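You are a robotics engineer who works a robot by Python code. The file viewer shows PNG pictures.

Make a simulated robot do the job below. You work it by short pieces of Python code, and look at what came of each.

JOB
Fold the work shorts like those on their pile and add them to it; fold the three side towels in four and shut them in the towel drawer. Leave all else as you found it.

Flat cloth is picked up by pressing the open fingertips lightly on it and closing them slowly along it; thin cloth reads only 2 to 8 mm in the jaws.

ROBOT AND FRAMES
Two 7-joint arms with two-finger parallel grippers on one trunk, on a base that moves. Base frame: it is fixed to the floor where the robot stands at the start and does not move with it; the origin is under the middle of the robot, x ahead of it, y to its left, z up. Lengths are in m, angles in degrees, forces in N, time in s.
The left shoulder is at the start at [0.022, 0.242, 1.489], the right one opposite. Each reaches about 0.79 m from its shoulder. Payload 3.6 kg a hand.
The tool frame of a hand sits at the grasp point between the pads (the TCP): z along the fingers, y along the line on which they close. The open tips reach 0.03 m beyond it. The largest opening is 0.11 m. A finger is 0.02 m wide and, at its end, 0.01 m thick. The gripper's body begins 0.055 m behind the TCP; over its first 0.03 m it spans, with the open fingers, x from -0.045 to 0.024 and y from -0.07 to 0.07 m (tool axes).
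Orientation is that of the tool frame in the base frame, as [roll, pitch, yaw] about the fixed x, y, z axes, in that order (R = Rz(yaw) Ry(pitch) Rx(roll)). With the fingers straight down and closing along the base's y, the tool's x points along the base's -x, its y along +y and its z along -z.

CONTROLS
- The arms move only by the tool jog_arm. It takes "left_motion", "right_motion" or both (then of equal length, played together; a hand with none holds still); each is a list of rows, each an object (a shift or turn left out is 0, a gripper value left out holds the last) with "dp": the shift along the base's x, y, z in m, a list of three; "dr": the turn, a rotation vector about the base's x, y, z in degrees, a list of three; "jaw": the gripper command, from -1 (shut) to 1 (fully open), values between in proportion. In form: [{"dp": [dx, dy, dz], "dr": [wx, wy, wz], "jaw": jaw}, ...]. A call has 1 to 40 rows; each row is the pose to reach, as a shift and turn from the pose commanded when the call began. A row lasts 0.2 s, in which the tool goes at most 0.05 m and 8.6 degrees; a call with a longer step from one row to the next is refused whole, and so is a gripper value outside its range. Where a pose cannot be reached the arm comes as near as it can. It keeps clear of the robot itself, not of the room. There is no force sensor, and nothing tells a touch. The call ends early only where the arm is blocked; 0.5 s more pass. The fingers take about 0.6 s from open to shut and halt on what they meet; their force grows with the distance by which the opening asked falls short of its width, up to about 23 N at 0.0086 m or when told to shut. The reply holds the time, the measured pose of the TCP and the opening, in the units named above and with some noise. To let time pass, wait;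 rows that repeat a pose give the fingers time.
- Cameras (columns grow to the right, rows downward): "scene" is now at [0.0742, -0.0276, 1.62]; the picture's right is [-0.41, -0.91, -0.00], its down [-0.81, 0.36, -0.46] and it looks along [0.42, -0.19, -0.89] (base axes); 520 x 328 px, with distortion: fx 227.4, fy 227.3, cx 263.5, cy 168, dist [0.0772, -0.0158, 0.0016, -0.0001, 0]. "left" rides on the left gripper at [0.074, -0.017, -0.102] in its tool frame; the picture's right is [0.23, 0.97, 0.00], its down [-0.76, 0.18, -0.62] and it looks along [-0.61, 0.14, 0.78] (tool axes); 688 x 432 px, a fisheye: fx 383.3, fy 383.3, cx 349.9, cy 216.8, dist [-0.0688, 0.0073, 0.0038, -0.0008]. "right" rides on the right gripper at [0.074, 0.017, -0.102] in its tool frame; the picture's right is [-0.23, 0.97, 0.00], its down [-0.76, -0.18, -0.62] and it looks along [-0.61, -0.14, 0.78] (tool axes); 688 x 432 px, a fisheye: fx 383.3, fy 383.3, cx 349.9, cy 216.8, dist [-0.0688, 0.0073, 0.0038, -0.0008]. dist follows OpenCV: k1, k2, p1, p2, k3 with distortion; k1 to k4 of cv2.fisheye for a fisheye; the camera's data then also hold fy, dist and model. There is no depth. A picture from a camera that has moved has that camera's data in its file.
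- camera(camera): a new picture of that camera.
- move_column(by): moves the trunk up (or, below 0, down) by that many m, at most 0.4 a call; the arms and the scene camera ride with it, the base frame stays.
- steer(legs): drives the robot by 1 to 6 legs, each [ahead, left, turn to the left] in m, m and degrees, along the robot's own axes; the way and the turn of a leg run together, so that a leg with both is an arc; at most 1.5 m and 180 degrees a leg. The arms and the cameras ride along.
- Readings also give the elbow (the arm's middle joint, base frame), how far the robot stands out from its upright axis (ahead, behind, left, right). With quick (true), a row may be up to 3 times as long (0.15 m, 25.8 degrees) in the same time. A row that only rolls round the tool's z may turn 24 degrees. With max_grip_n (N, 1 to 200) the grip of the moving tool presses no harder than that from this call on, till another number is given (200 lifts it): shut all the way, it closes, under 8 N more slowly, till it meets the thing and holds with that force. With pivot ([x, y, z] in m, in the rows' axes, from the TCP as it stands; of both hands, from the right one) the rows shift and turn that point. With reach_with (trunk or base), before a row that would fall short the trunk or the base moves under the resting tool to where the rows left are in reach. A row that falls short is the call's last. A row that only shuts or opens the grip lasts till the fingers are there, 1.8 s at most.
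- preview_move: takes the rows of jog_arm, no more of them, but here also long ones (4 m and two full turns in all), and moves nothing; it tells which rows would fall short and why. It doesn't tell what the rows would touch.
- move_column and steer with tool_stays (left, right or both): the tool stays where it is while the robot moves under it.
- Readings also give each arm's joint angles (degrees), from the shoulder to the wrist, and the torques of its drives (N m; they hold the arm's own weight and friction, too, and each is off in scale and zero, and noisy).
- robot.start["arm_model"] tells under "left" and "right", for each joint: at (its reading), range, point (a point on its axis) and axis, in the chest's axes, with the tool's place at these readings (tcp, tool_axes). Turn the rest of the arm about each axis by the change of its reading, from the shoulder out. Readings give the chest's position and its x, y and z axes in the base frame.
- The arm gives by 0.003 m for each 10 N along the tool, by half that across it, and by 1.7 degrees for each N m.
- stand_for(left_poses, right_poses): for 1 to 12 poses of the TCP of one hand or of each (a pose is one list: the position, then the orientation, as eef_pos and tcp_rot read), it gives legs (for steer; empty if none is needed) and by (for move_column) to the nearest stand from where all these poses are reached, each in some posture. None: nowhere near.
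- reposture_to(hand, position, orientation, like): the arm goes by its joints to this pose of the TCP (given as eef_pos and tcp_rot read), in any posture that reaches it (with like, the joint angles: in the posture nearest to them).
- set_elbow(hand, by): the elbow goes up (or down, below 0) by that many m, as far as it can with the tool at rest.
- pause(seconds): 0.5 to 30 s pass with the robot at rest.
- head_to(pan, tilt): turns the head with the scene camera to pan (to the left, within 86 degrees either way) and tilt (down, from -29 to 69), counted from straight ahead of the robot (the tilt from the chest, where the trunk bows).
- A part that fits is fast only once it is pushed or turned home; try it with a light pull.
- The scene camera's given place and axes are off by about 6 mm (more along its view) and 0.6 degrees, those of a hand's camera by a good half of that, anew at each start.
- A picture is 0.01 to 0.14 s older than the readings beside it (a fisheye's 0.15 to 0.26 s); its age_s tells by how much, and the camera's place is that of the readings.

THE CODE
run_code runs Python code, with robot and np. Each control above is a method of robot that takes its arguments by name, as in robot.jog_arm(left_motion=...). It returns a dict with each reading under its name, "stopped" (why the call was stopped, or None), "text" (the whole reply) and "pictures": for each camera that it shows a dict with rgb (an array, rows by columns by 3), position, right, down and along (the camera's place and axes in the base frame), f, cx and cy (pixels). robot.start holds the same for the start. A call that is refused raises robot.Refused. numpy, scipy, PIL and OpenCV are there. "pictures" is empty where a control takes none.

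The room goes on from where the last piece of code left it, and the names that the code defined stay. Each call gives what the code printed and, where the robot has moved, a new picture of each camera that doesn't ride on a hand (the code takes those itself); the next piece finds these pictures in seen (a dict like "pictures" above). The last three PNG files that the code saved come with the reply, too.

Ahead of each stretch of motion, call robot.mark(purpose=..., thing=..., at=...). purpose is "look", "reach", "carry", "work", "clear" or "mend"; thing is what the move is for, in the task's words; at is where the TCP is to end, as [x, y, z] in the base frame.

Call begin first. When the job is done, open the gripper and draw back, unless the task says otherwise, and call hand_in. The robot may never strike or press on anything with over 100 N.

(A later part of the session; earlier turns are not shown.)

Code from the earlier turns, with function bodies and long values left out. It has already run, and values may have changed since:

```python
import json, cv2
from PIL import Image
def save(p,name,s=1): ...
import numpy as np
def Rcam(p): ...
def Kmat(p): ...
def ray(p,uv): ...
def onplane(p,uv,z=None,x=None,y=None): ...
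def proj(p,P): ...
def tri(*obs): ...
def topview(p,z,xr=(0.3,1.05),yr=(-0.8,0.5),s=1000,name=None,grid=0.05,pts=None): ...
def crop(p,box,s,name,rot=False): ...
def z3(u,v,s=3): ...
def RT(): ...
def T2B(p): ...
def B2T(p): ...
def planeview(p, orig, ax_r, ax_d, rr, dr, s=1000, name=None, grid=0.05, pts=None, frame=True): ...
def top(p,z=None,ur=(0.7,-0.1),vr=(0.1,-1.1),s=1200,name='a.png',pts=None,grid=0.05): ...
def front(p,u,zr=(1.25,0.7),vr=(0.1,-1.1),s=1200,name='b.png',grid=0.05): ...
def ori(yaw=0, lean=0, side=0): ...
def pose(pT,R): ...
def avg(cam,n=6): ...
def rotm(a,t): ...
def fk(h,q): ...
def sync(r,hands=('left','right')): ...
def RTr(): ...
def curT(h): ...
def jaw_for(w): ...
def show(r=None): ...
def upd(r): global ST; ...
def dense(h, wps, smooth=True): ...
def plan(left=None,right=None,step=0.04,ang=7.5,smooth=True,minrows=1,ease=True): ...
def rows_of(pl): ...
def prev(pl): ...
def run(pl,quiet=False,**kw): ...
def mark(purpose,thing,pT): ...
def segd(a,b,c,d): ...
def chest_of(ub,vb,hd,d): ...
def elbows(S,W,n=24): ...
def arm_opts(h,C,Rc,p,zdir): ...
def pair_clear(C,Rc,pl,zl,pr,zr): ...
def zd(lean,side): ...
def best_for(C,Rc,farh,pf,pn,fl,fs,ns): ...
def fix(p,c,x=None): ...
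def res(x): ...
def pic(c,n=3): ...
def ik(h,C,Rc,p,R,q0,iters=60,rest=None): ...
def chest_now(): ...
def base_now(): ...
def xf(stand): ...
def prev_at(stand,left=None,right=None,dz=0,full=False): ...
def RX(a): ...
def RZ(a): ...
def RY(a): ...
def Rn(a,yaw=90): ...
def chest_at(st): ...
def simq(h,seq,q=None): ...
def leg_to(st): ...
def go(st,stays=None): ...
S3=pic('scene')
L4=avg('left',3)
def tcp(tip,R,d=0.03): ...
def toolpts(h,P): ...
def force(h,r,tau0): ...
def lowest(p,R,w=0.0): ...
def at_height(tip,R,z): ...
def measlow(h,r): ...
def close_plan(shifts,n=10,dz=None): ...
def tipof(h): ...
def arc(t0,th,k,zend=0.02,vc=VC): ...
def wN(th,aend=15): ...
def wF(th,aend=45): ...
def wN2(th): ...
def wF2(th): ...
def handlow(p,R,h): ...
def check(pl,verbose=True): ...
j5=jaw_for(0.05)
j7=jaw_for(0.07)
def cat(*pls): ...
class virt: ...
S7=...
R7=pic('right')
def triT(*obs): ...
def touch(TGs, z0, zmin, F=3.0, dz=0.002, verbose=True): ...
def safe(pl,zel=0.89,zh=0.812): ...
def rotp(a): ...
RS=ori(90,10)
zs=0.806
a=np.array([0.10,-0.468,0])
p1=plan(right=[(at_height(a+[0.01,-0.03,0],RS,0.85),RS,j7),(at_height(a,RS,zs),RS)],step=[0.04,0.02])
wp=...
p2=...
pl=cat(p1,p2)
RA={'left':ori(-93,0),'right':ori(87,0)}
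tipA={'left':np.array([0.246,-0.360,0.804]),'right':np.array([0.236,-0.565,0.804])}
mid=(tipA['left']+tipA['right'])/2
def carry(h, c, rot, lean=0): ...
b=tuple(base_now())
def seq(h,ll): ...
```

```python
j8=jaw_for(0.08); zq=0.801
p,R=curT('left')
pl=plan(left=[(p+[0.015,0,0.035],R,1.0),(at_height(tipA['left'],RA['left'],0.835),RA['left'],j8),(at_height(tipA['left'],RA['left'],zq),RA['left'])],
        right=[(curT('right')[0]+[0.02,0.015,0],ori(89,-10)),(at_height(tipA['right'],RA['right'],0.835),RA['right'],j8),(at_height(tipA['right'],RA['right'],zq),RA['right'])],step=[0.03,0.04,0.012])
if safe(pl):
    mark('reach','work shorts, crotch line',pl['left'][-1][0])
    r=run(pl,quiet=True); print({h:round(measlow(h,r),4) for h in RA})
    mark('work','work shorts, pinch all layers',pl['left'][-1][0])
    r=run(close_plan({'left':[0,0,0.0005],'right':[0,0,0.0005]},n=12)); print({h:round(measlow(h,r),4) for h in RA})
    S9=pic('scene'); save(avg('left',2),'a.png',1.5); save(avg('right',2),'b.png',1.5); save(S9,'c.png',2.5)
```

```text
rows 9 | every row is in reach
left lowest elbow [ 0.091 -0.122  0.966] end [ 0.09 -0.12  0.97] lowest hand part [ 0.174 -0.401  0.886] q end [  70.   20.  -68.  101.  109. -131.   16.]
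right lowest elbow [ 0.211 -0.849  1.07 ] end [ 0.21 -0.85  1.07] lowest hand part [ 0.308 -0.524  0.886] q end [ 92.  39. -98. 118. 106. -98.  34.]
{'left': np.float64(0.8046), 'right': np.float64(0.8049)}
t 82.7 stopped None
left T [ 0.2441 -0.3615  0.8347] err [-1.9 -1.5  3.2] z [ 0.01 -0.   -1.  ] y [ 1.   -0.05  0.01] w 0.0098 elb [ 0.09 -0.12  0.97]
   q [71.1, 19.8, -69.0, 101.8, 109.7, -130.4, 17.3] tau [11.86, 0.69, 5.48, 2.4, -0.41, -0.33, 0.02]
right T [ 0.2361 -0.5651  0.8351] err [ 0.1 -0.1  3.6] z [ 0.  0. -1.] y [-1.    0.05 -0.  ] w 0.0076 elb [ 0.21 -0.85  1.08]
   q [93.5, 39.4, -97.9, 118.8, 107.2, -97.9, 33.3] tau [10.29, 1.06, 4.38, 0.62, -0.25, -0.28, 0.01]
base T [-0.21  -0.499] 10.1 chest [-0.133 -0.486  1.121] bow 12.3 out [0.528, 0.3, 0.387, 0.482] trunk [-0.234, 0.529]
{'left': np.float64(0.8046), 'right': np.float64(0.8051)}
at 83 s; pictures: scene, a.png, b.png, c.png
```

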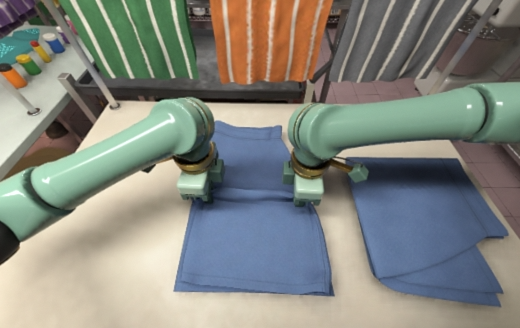

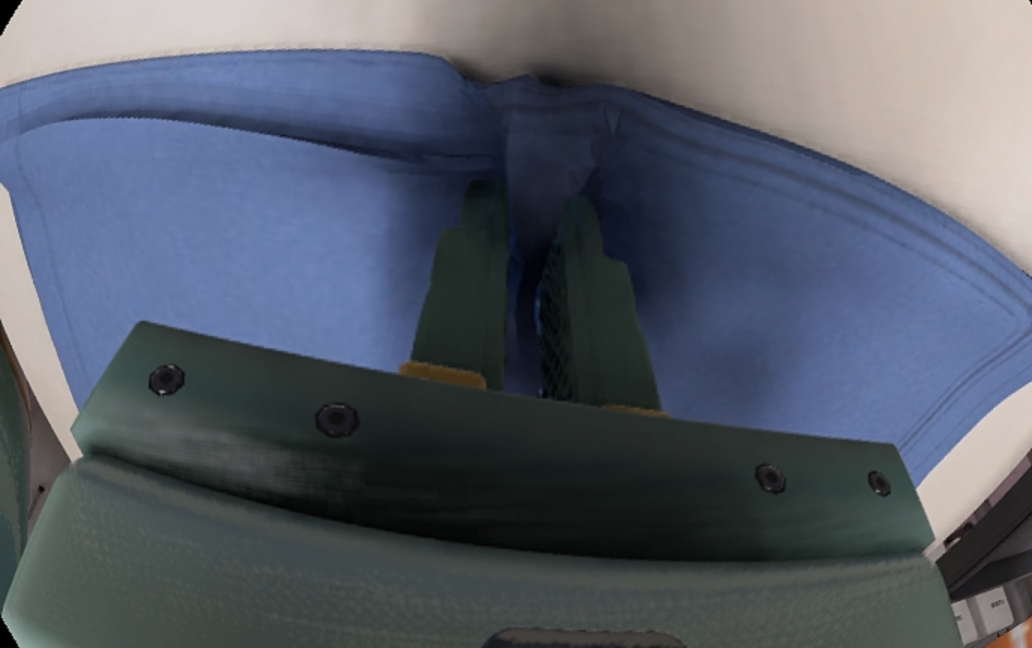

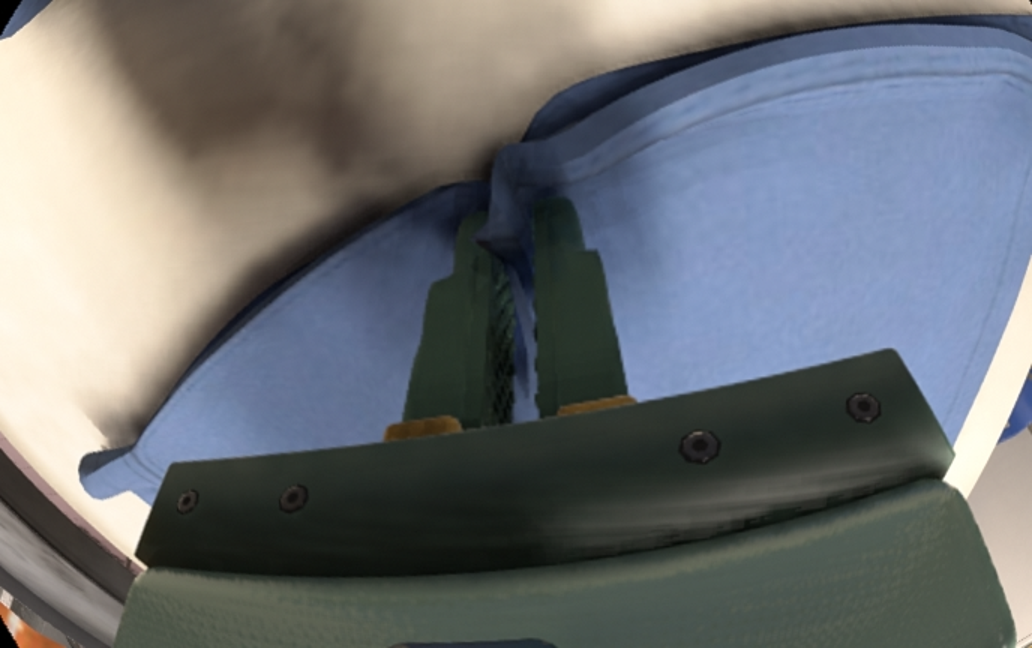

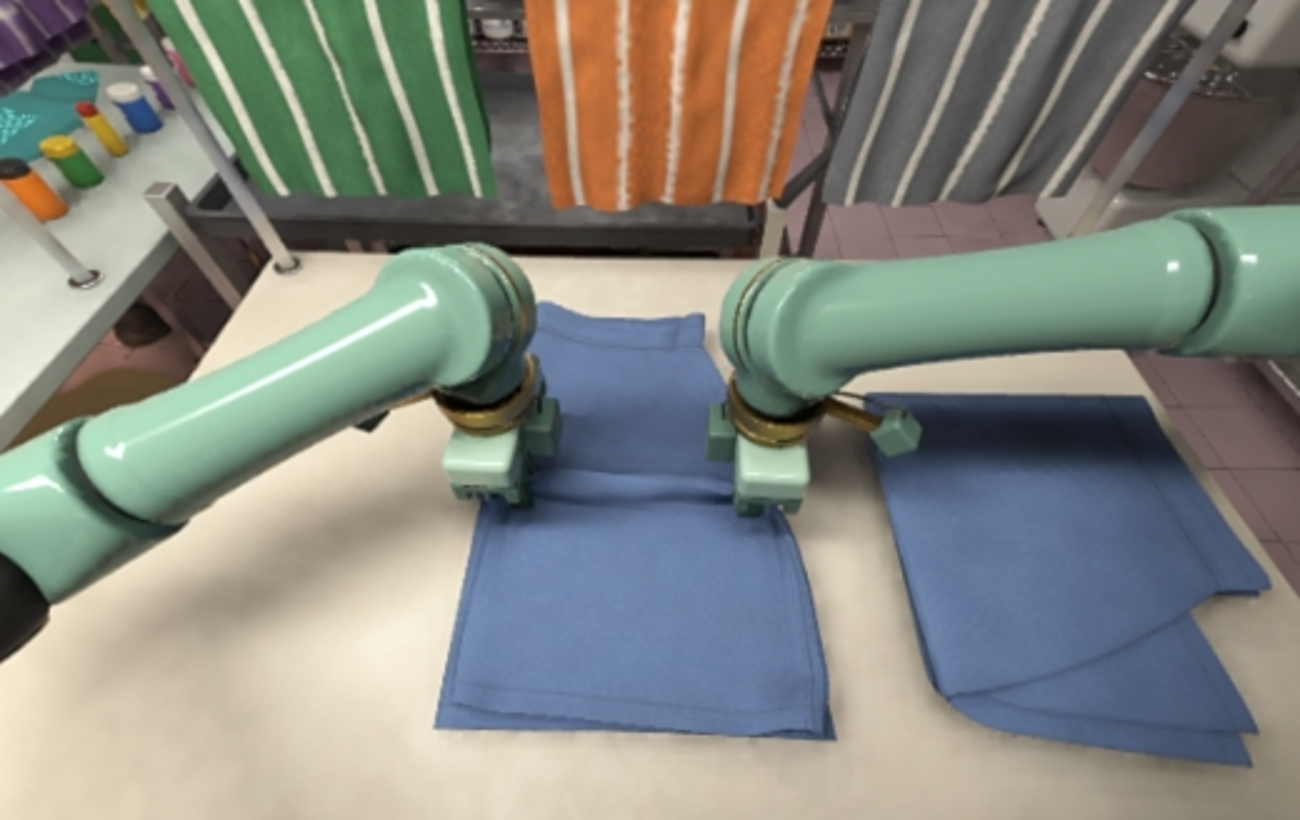

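```python
mark('carry','work shorts',carry('left',[0.215,-0.715,0.85],-87,35)[0])
pl=plan(**{h:[carry(h,[0.241,-0.4625,0.90],0)] for h in RA},step=0.025)
r=run(pl,quiet=True); print(r['left_grip_width'],r['right_grip_width'])
S9=pic('scene'); save(avg('left',2),'a.png',1.5); save(avg('right',2),'b.png',1.5); save(S9,'c.png',2.5)
```

```text
0.0097 0.0068
at 84 s; pictures: scene, a.png, b.png, c.png
```

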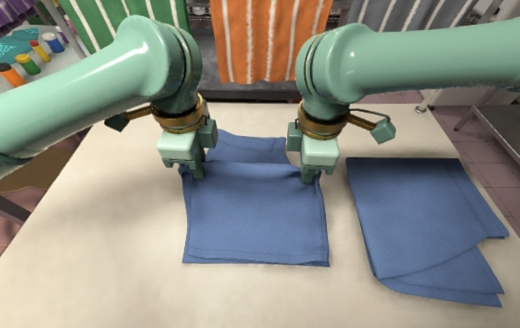

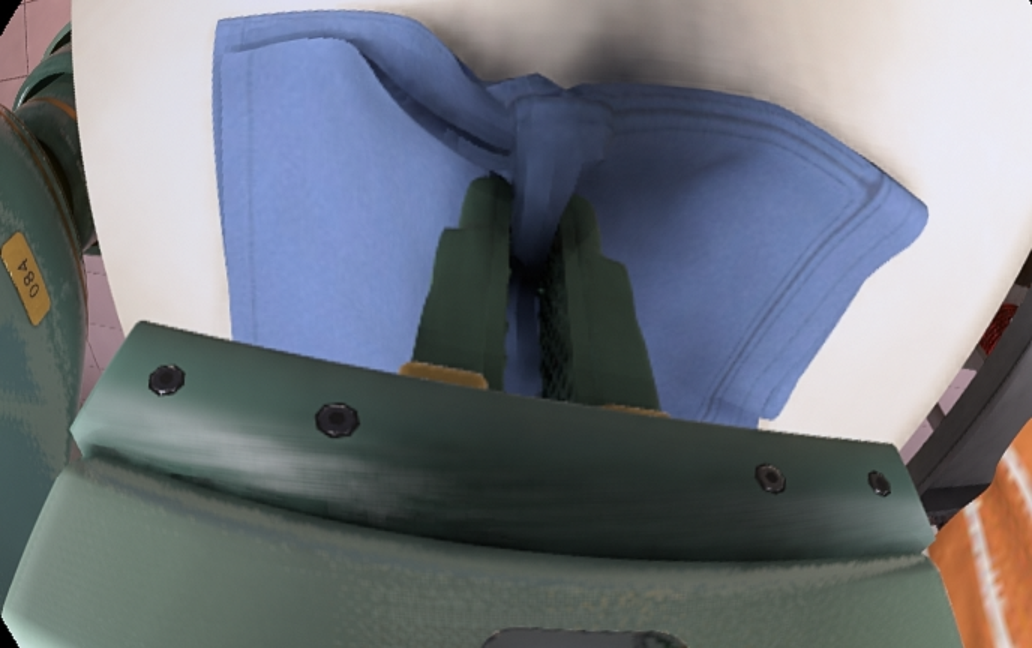

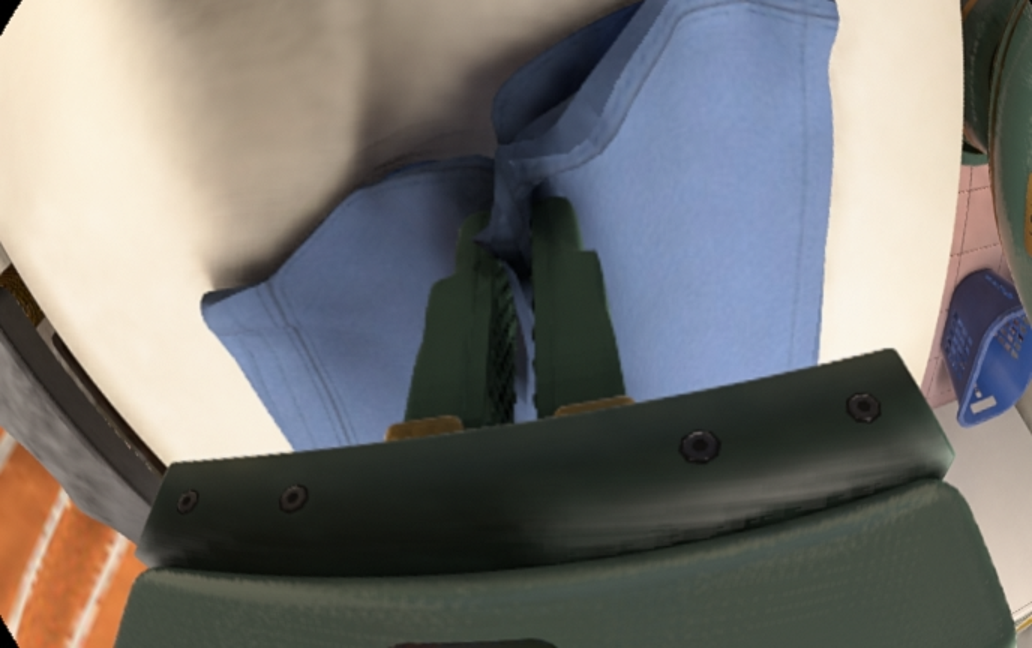

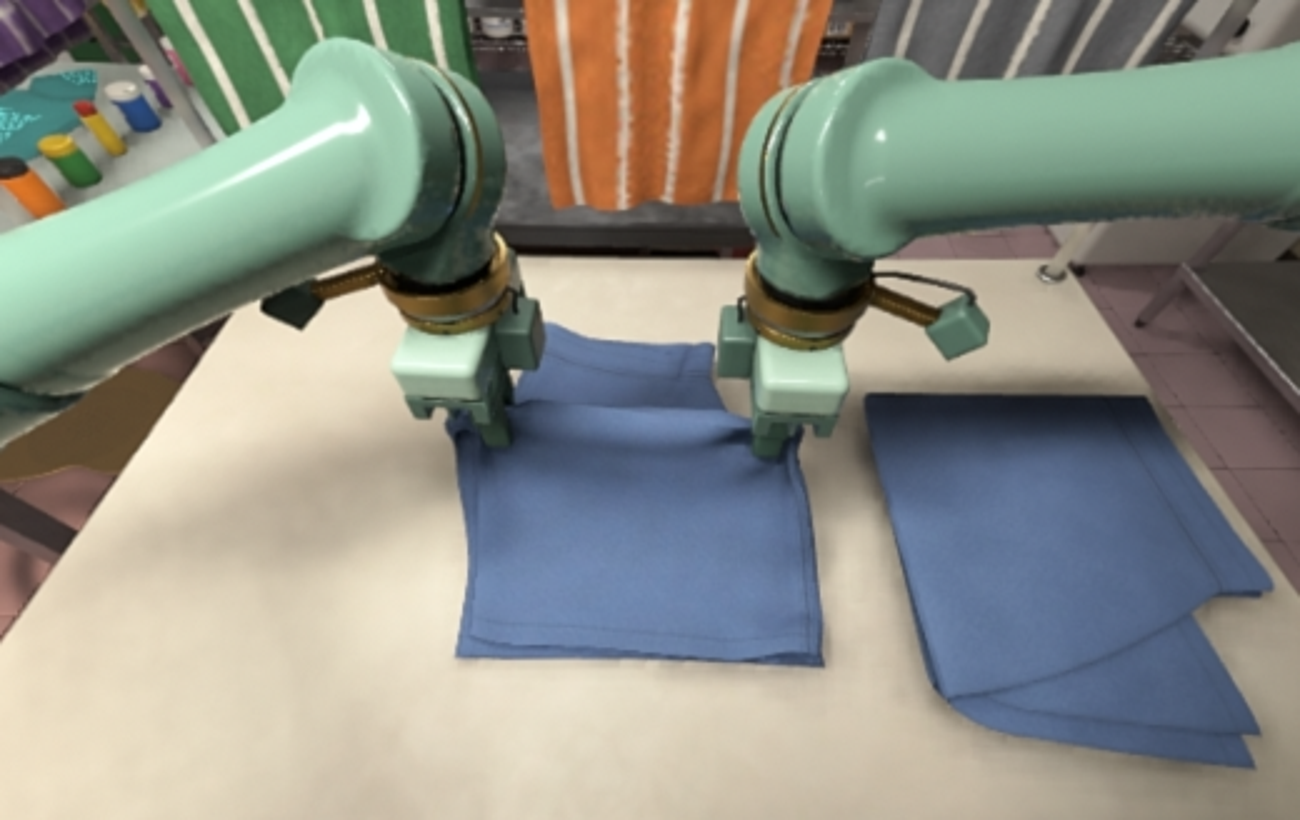

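```python
pl=plan(**{h:[carry(h,[0.241,-0.4625,1.02],-3,0),carry(h,[0.25,-0.49,1.09],-28,18 if h=='left' else 0)] for h in RA},step=0.03)
if safe(pl):
    r=run(pl,quiet=True); print(r['left_grip_width'],r['right_grip_width'])
    save(avg('scene',2),'a.png',2)
    r=go((-0.25,-0.69,-12))
    print(tipof('left'),tipof('right'))
    S9=pic('scene'); save(avg('right',2),'b.png',1.5); save(S9,'c.png',2.5)
```

```text
rows 10 | every row is in reach
left lowest elbow [ 0.122 -0.11   1.055] end [ 0.15 -0.16  1.13] lowest hand part [ 0.174 -0.401  0.999] q end [ 102.   10.  -52.   79.  150. -146.   -2.]
right lowest elbow [ 0.211 -0.853  1.145] end [ 0.14 -0.86  1.3 ] lowest hand part [ 0.308 -0.524  0.998] q end [ 148.   39. -104.  118.  162. -107.   59.]
0.0094 0.0065
leg [ -0.037  -0.193 -22.1  ] stopped None
t 89.2 stopped None
left T [ 0.2617 -0.7871  1.1185] err [0. 0. 0.] z [-0.12 -0.28 -0.95] y [ 0.61 -0.78  0.15] w 0.0093 elb [ 0.21 -0.5   1.15]
   q [104.9, 12.6, -57.8, 79.5, 148.3, -137.1, -8.1] tau [17.31, 0.59, 6.69, 0.82, -0.1, -0.05, 0.07]
right T [ 0.0957 -0.9164  1.1194] err [0. 0. 0.] z [ 0.  0. -1.] y [-0.6  0.8  0. ] w 0.0064 elb [-0.05 -1.16  1.28]
   q [143.3, 40.3, -98.4, 118.0, 162.7, -112.3, 63.4] tau [11.26, -0.89, 5.56, -5.19, 0.11, -0.07, 0.1]
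base T [-0.25  -0.691] -12.1 chest [-0.173 -0.707  1.121] bow 12.3 out [0.589, 0.323, 0.361, 0.487] trunk [-0.234, 0.529]
[ 0.2582256  -0.79547719  1.08992192] [ 0.09575437 -0.91628291  1.08940046]
at 90 s; pictures: scene, a.png, b.png, c.png
```

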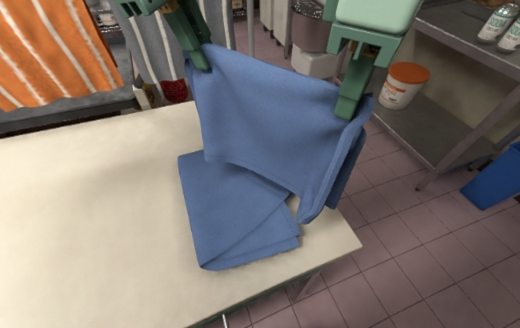

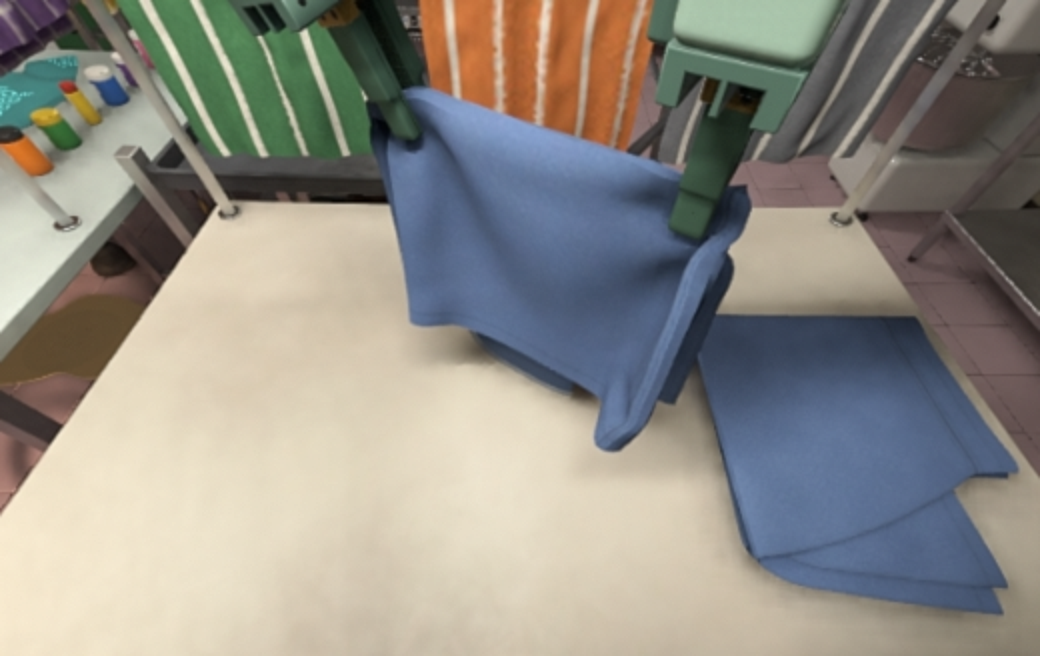

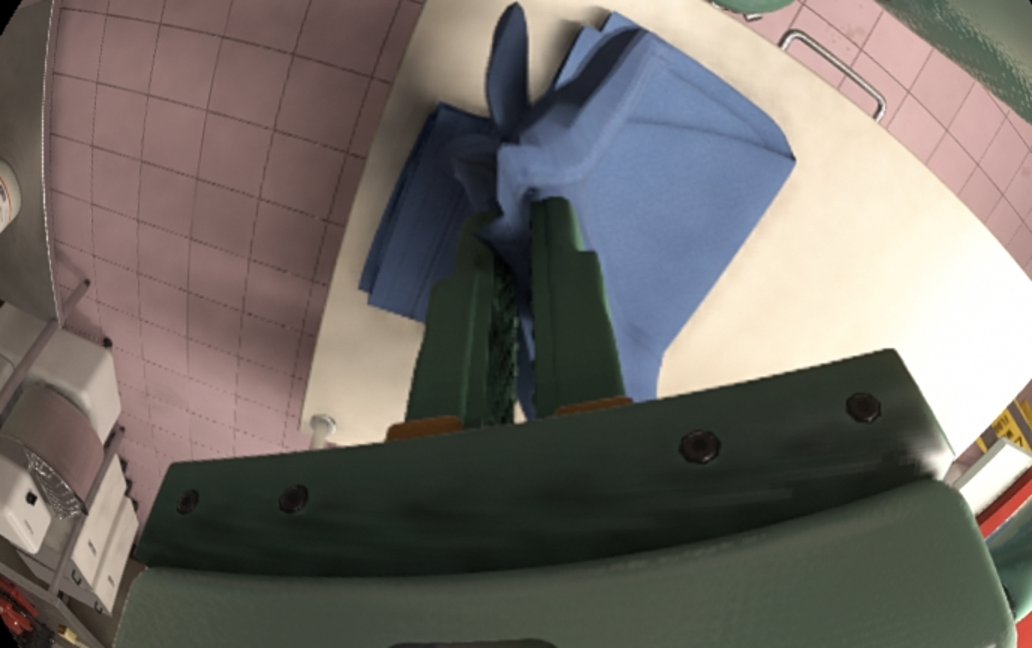

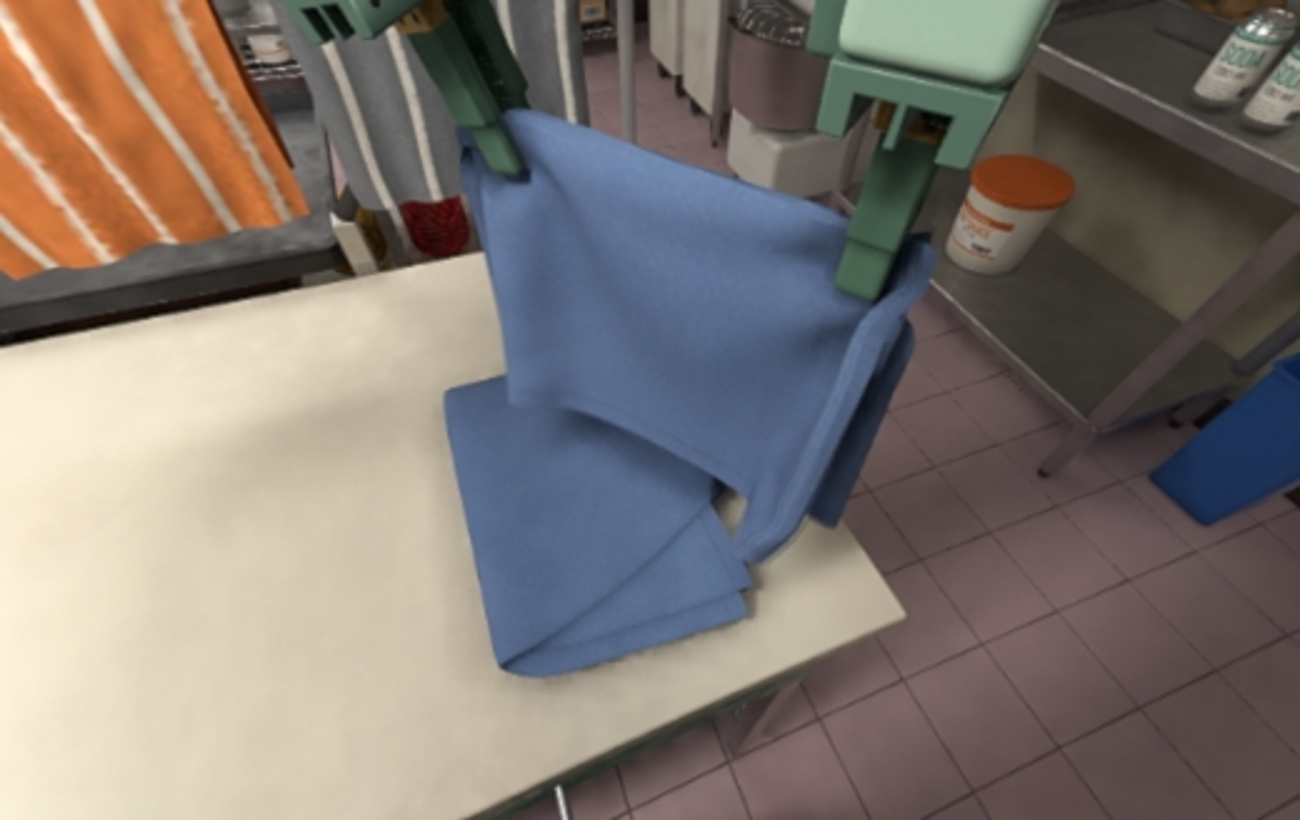

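```python
LL={'left':(45,45,40,36,35),'right':(0,0,10,20,26)}
CS=[[0.213,-0.975,1.075],[0.213,-0.955,1.035],[0.213,-0.85,0.945],[0.213,-0.76,0.875],[0.213,-0.722,0.853]]
p1=plan(**{h:[carry(h,CS[0],-87,LL[h][0])] for h in RA},step=0.022,ang=5)
with virt(p1): p2=plan(**{h:[carry(h,c,-87,l) for c,l in zip(CS[1:],LL[h][1:])] for h in RA},step=0.022)
pl=cat(p1,p2)
if safe(pl,zh=0.84):
    r=run(p1,quiet=True); save(avg('scene',2),'a.png',2)
    r=run(p2)
    S9=pic('scene'); save(avg('right',2),'b.png',1.5); save(S9,'c.png',2.5)
```

```text
rows 29 | every row is in reach
left lowest elbow [ 0.115 -0.44   0.894] end [ 0.11 -0.44  0.89] lowest hand part [ 0.271 -0.616  0.882] q end [  50.   17.  -23.   97.  100. -121.  -88.]
right lowest elbow [ 0.086 -0.871  1.203] end [ 0.09 -0.87  1.2 ] lowest hand part [ 0.155 -0.622  0.899] q end [ 123.  -21. -117.   93.  141.  -99.  121.]
t 100.3 stopped None
left T [ 0.3183 -0.7001  0.8761] err [ 2.7  4.3 -1.5] z [-0.   -0.58 -0.82] y [ 0.   -0.82  0.58] w 0.0069 elb [ 0.12 -0.42  0.9 ]
   q [51.5, 21.0, -27.3, 96.3, 101.1, -115.1, -89.2] tau [14.17, 1.64, 4.82, 4.78, -0.03, 0.24, 0.02]
right T [ 0.112  -0.7101  0.8792] err [ 1.6 -0.9 -0.8] z [-0.   -0.43 -0.9 ] y [ 0.    0.9  -0.43] w 0.0064 elb [ 0.09 -0.88  1.2 ]
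   q [121.7, -20.2, -116.7, 93.2, 140.9, -99.6, 121.5] tau [11.44, 2.67, 5.49, -2.65, 0.12, -0.19, 0.02]
base T [-0.25 -0.69] -12.0 chest [-0.174 -0.705  1.121] bow 12.3 out [0.637, 0.323, 0.414, 0.31] trunk [-0.234, 0.529]
at 100 s; pictures: scene, a.png, b.png, c.png
```

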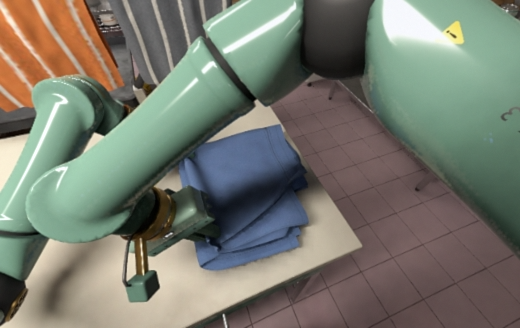

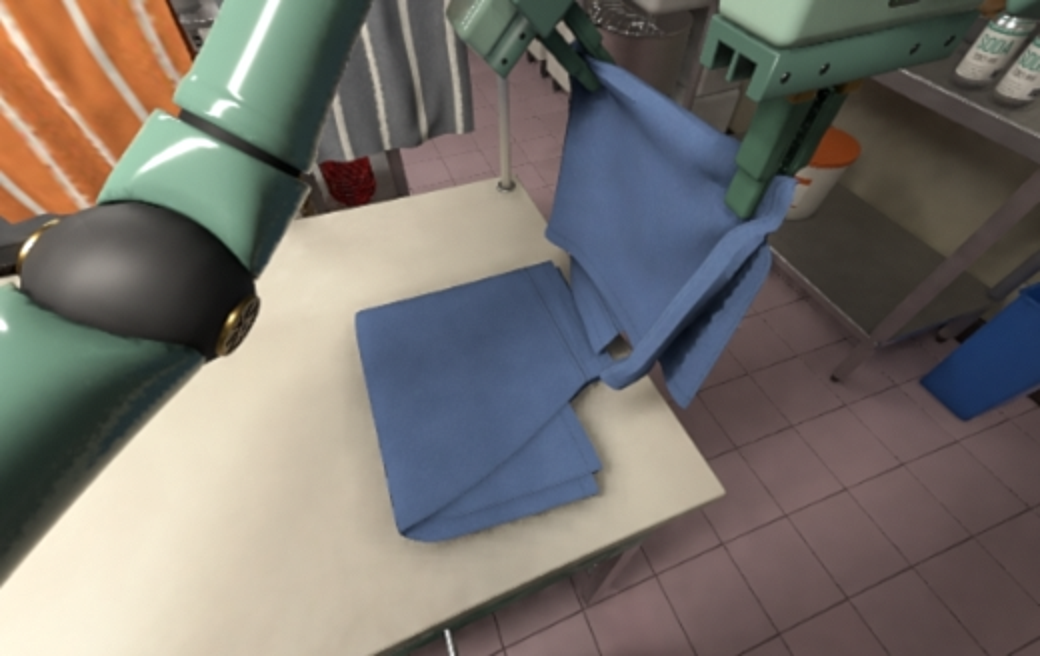

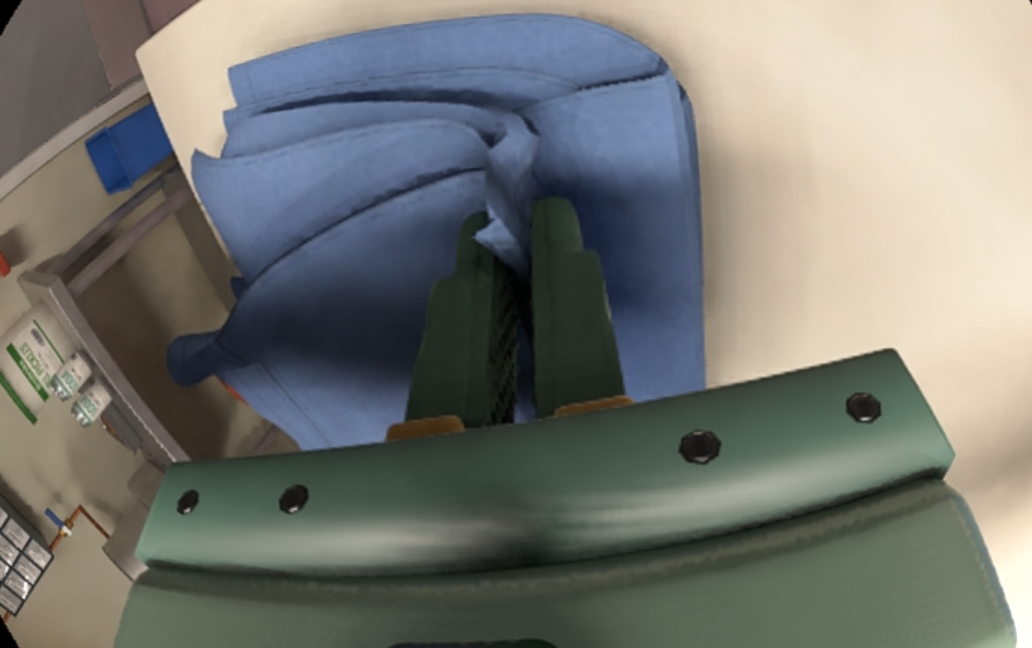

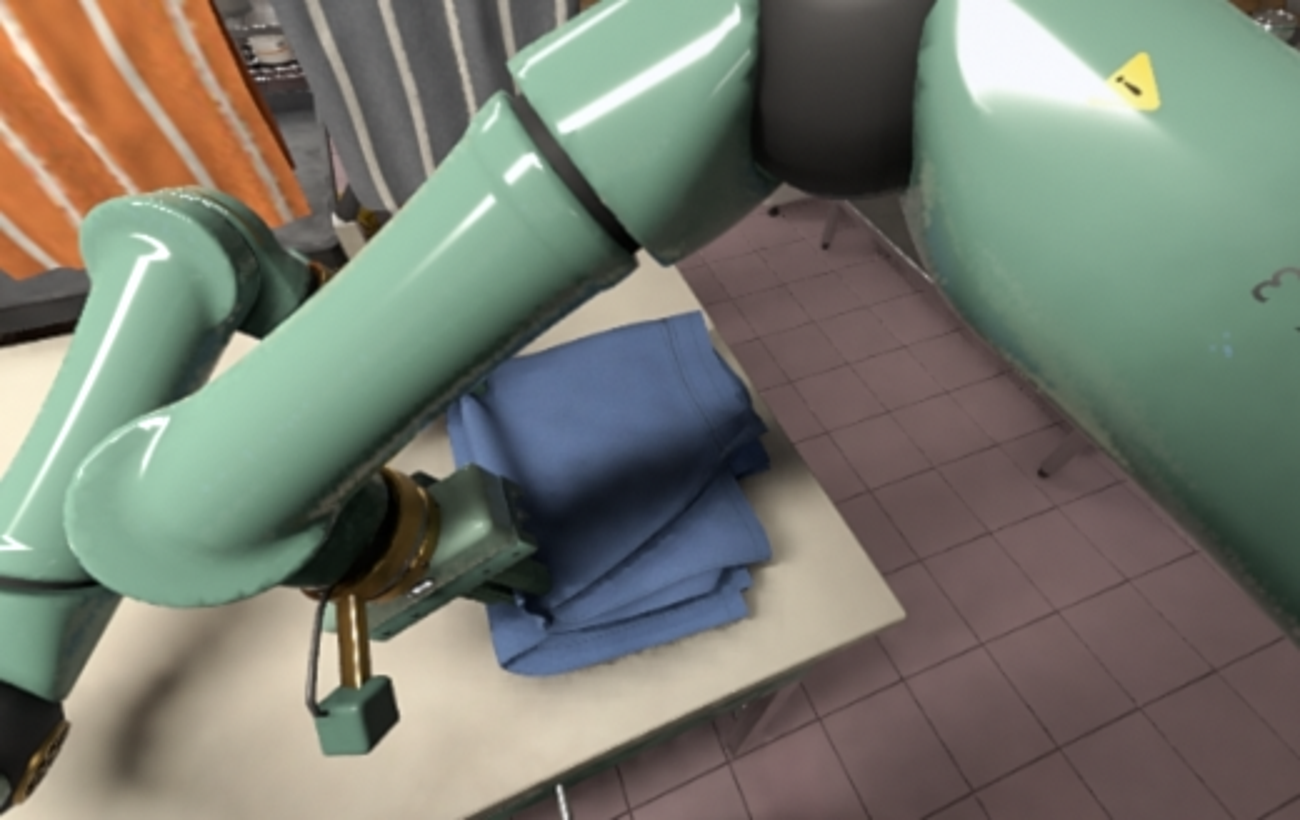

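```python
top(S9,z=0.83,ur=(0.5,-0.05),vr=(-0.55,-1.1),s=1500,name='a.png')
L9=pic('left'); save(L9,'b.png',1.5); top(L9,z=0.83,ur=(0.5,-0.05),vr=(-0.55,-1.1),s=1500,name='c.png')
```

```text
at 100 s; pictures: a.png, b.png, c.png
```

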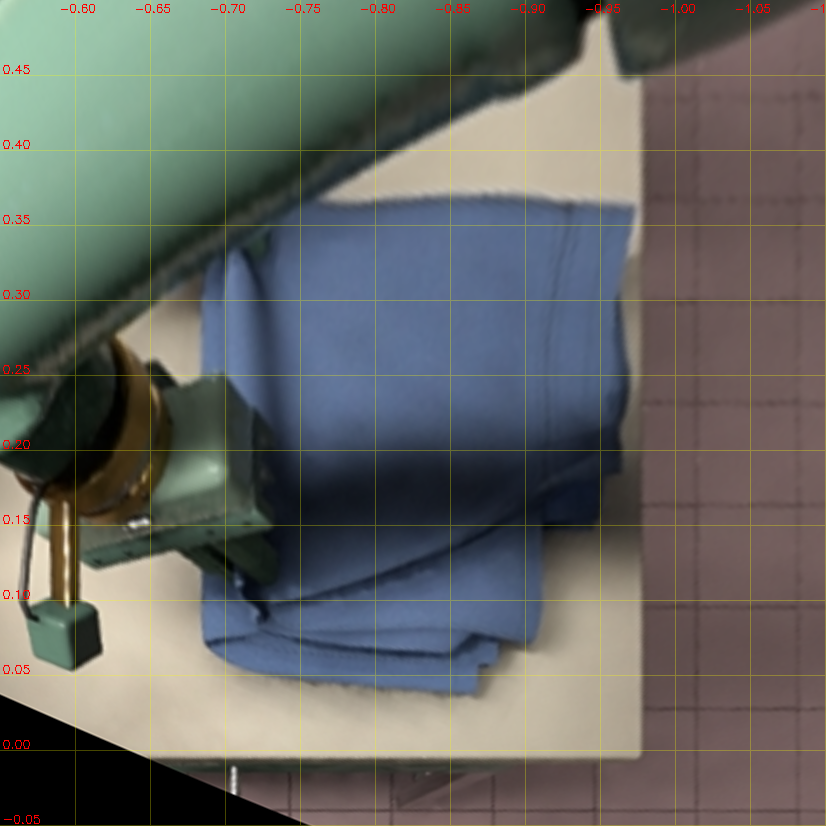

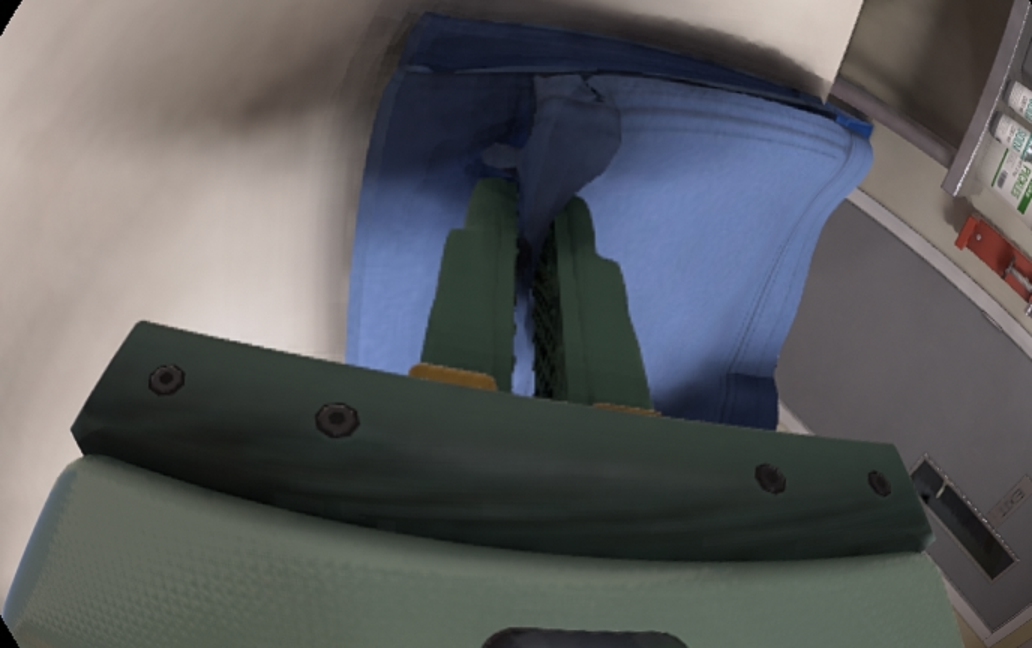

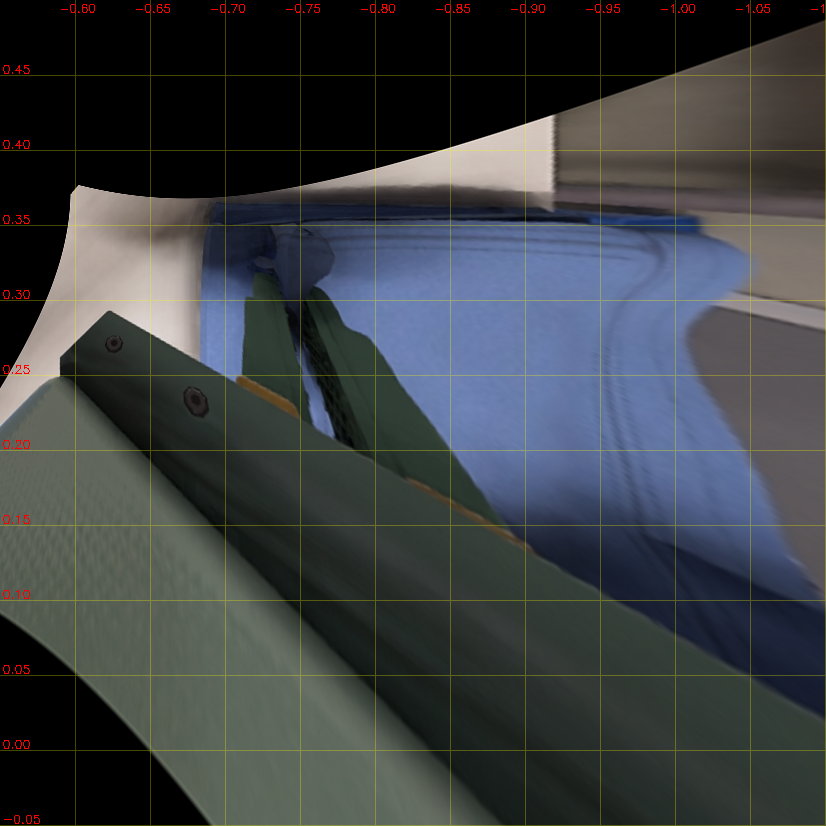

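```python
p1=plan(left=[carry('left',[0.211,-0.713,0.853],-87,38)],right=[carry('right',[0.211,-0.713,0.853],-87,24)],step=0.01)
with virt(p1):
    p2=plan(**{h:[(curT(h)[0]+[0,0,0.003],curT(h)[1],j5)] for h in RA},minrows=4,ease=False)
    with virt(p2):
        pL,RL=curT('left'); pR,RR=curT('right')
        p3=plan(left=[(pL+[0,0.035,0.045],RL,j5),(pL+[-0.02,0.16,0.13],RZ(35)*RL,j7)],right=[(pR+[0,0.008,0.055],RX(10)*RR,j5),(pR+[0.04,-0.02,0.14],ori(15,10),j7)])
pl=cat(p1,p2,p3)
if safe(pl,zel=0.875,zh=0.84):
    r=run(p1,quiet=True)
    mark('clear','work shorts',p3['left'][-1][0])
    r=run(cat(p2,p3))
    S10=pic('scene'); R10=pic('right'); save(S10,'a.png',2.5); save(R10,'b.png',1.5); top(S10,z=0.83,ur=(0.5,-0.05),vr=(-0.55,-1.1),s=1500,name='c.png')
```

```text
rows 14 | every row is in reach
left lowest elbow [ 0.112 -0.414  0.898] end [ 0.08 -0.26  0.98] lowest hand part [ 0.269 -0.605  0.877] q end [  49.   53.  -12.  124.  113. -112.  -51.]
right lowest elbow [ 0.088 -0.874  1.199] end [ 0.07 -1.01  1.24] lowest hand part [ 0.154 -0.619  0.9  ] q end [125.   7. -94. 108. 131. -95. 102.]
t 110.9 stopped None
left T [ 0.2946 -0.5308  1.0077] err [ 1.   3.3 -1.9] z [ 0.35 -0.5  -0.79] y [ 0.46 -0.64  0.61] w 0.0696 elb [ 0.08 -0.26  0.98]
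   q [48.6, 54.3, -12.3, 123.7, 113.5, -110.8, -51.9] tau [9.74, 6.05, 5.94, 2.05, -0.03, 0.38, 0.02]
right T [ 0.1474 -0.7217  1.0238] err [-1.  -0.5  0.4] z [ 0.17  0.05 -0.98] y [-0.26  0.97 -0.  ] w 0.0698 elb [ 0.08 -1.02  1.22]
   q [121.1, 6.8, -89.6, 108.2, 130.2, -101.2, 105.8] tau [12.9, 1.32, 7.1, -3.0, -0.14, -0.01, 0.06]
base T [-0.25 -0.69] -12.0 chest [-0.173 -0.706  1.12 ] bow 12.3 out [0.543, 0.323, 0.571, 0.31] trunk [-0.234, 0.529]
at 111 s; pictures: scene, a.png, b.png, c.png
```

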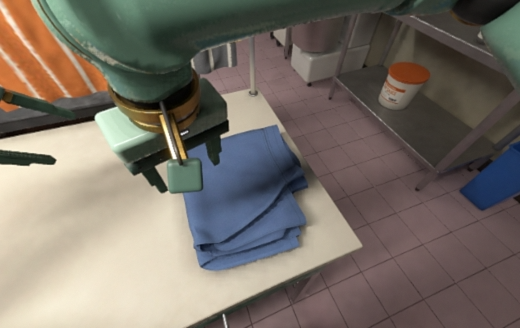

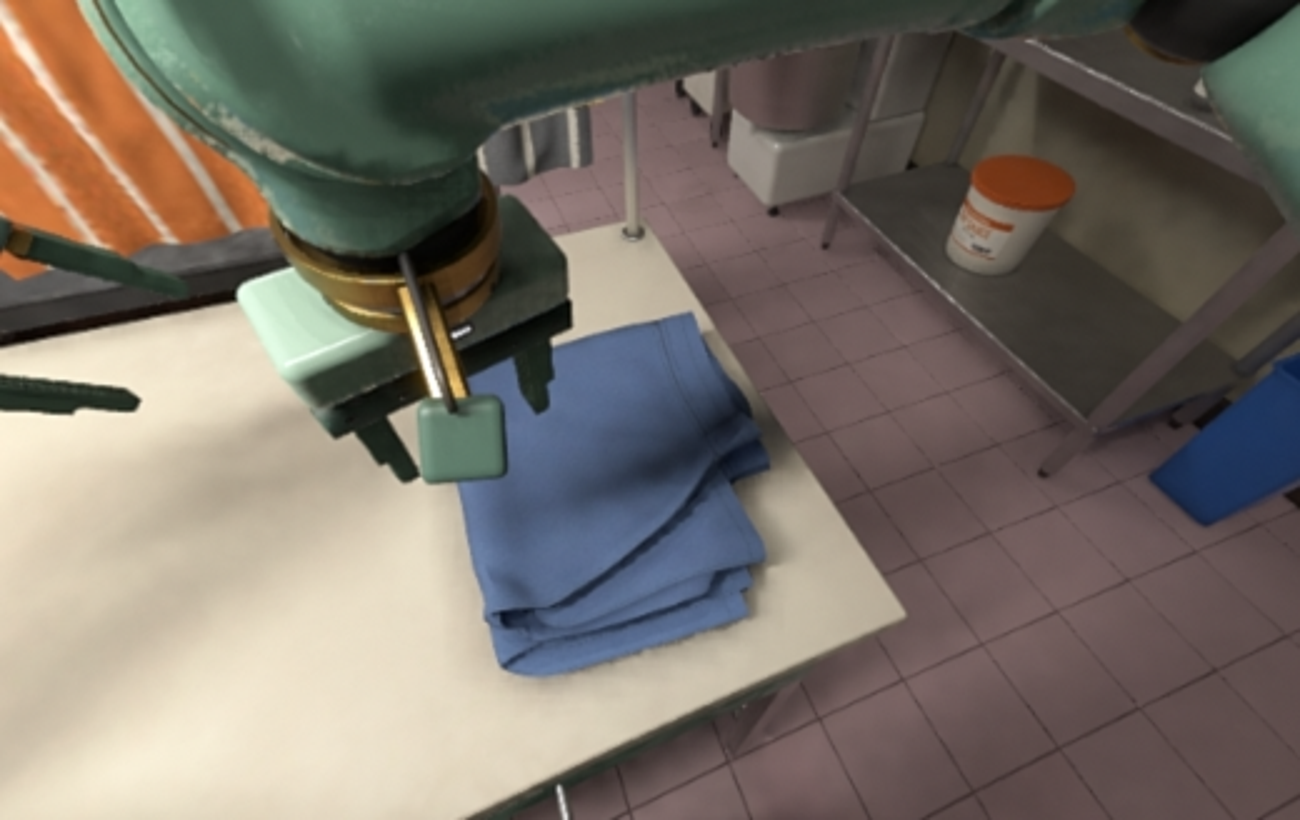

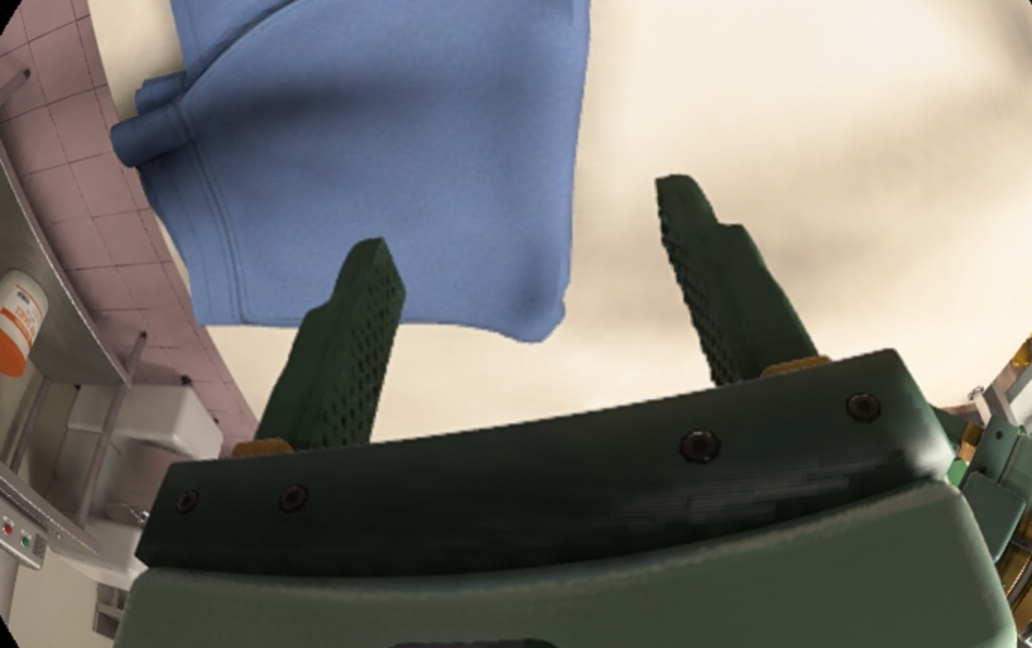

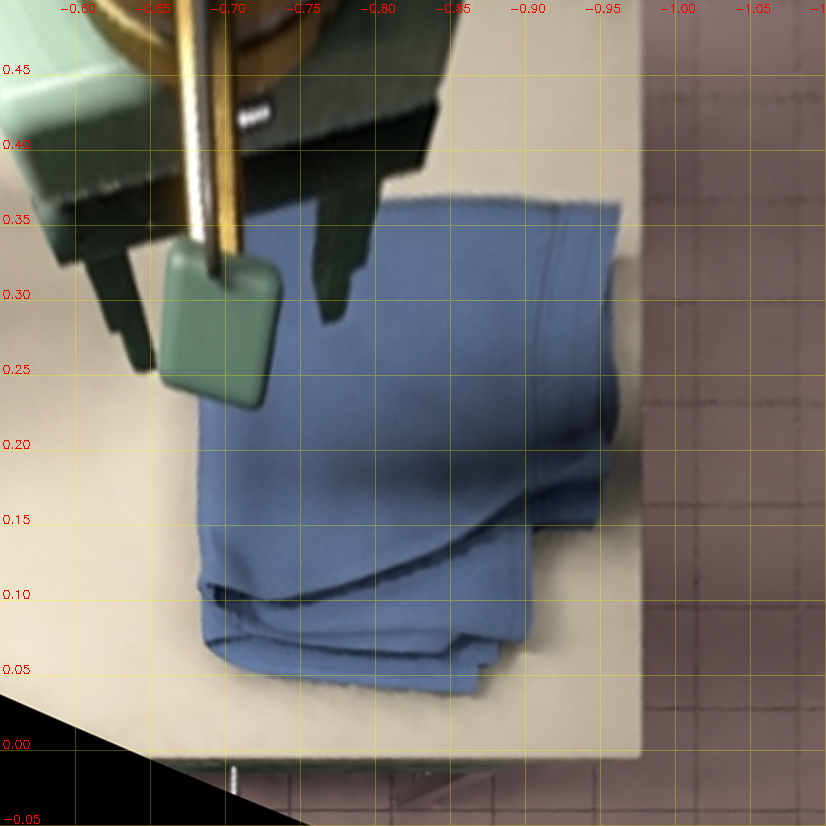

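```python
front(S7,0.572,zr=(1.18,0.82),vr=(0.02,-1.0),s=1500,name='a.png')
front(S3,0.572,zr=(1.18,0.82),vr=(0.02,-1.0),s=1500,name='b.png')
ims=[]
for p,box in((S7,(120,25,190,130)),(S10,(70,0,140,105)),(S3,(375,35,445,140)),(R7,(130,215,200,320))):
    ims.append(cv2.resize(p['rgb'][box[1]:box[3],box[0]:box[2]],None,fx=6,fy=6,interpolation=cv2.INTER_CUBIC))
Image.fromarray((np.hstack(ims)/255.)**0.7*255).save('c.png') if False else Image.fromarray(((np.hstack(ims)/255.)**0.7*255).astype(np.uint8)).save('c.png')
print(B2T(S7['position']),B2T(S3['position']),B2T(S10['position']))
```

```text
[-0.05023731 -0.64528064  1.2772364 ] [-0.04966914 -0.37815104  1.27304522] [-0.07214983 -0.74596114  1.26310386]
at 111 s; pictures: a.png, b.png, c.png
```

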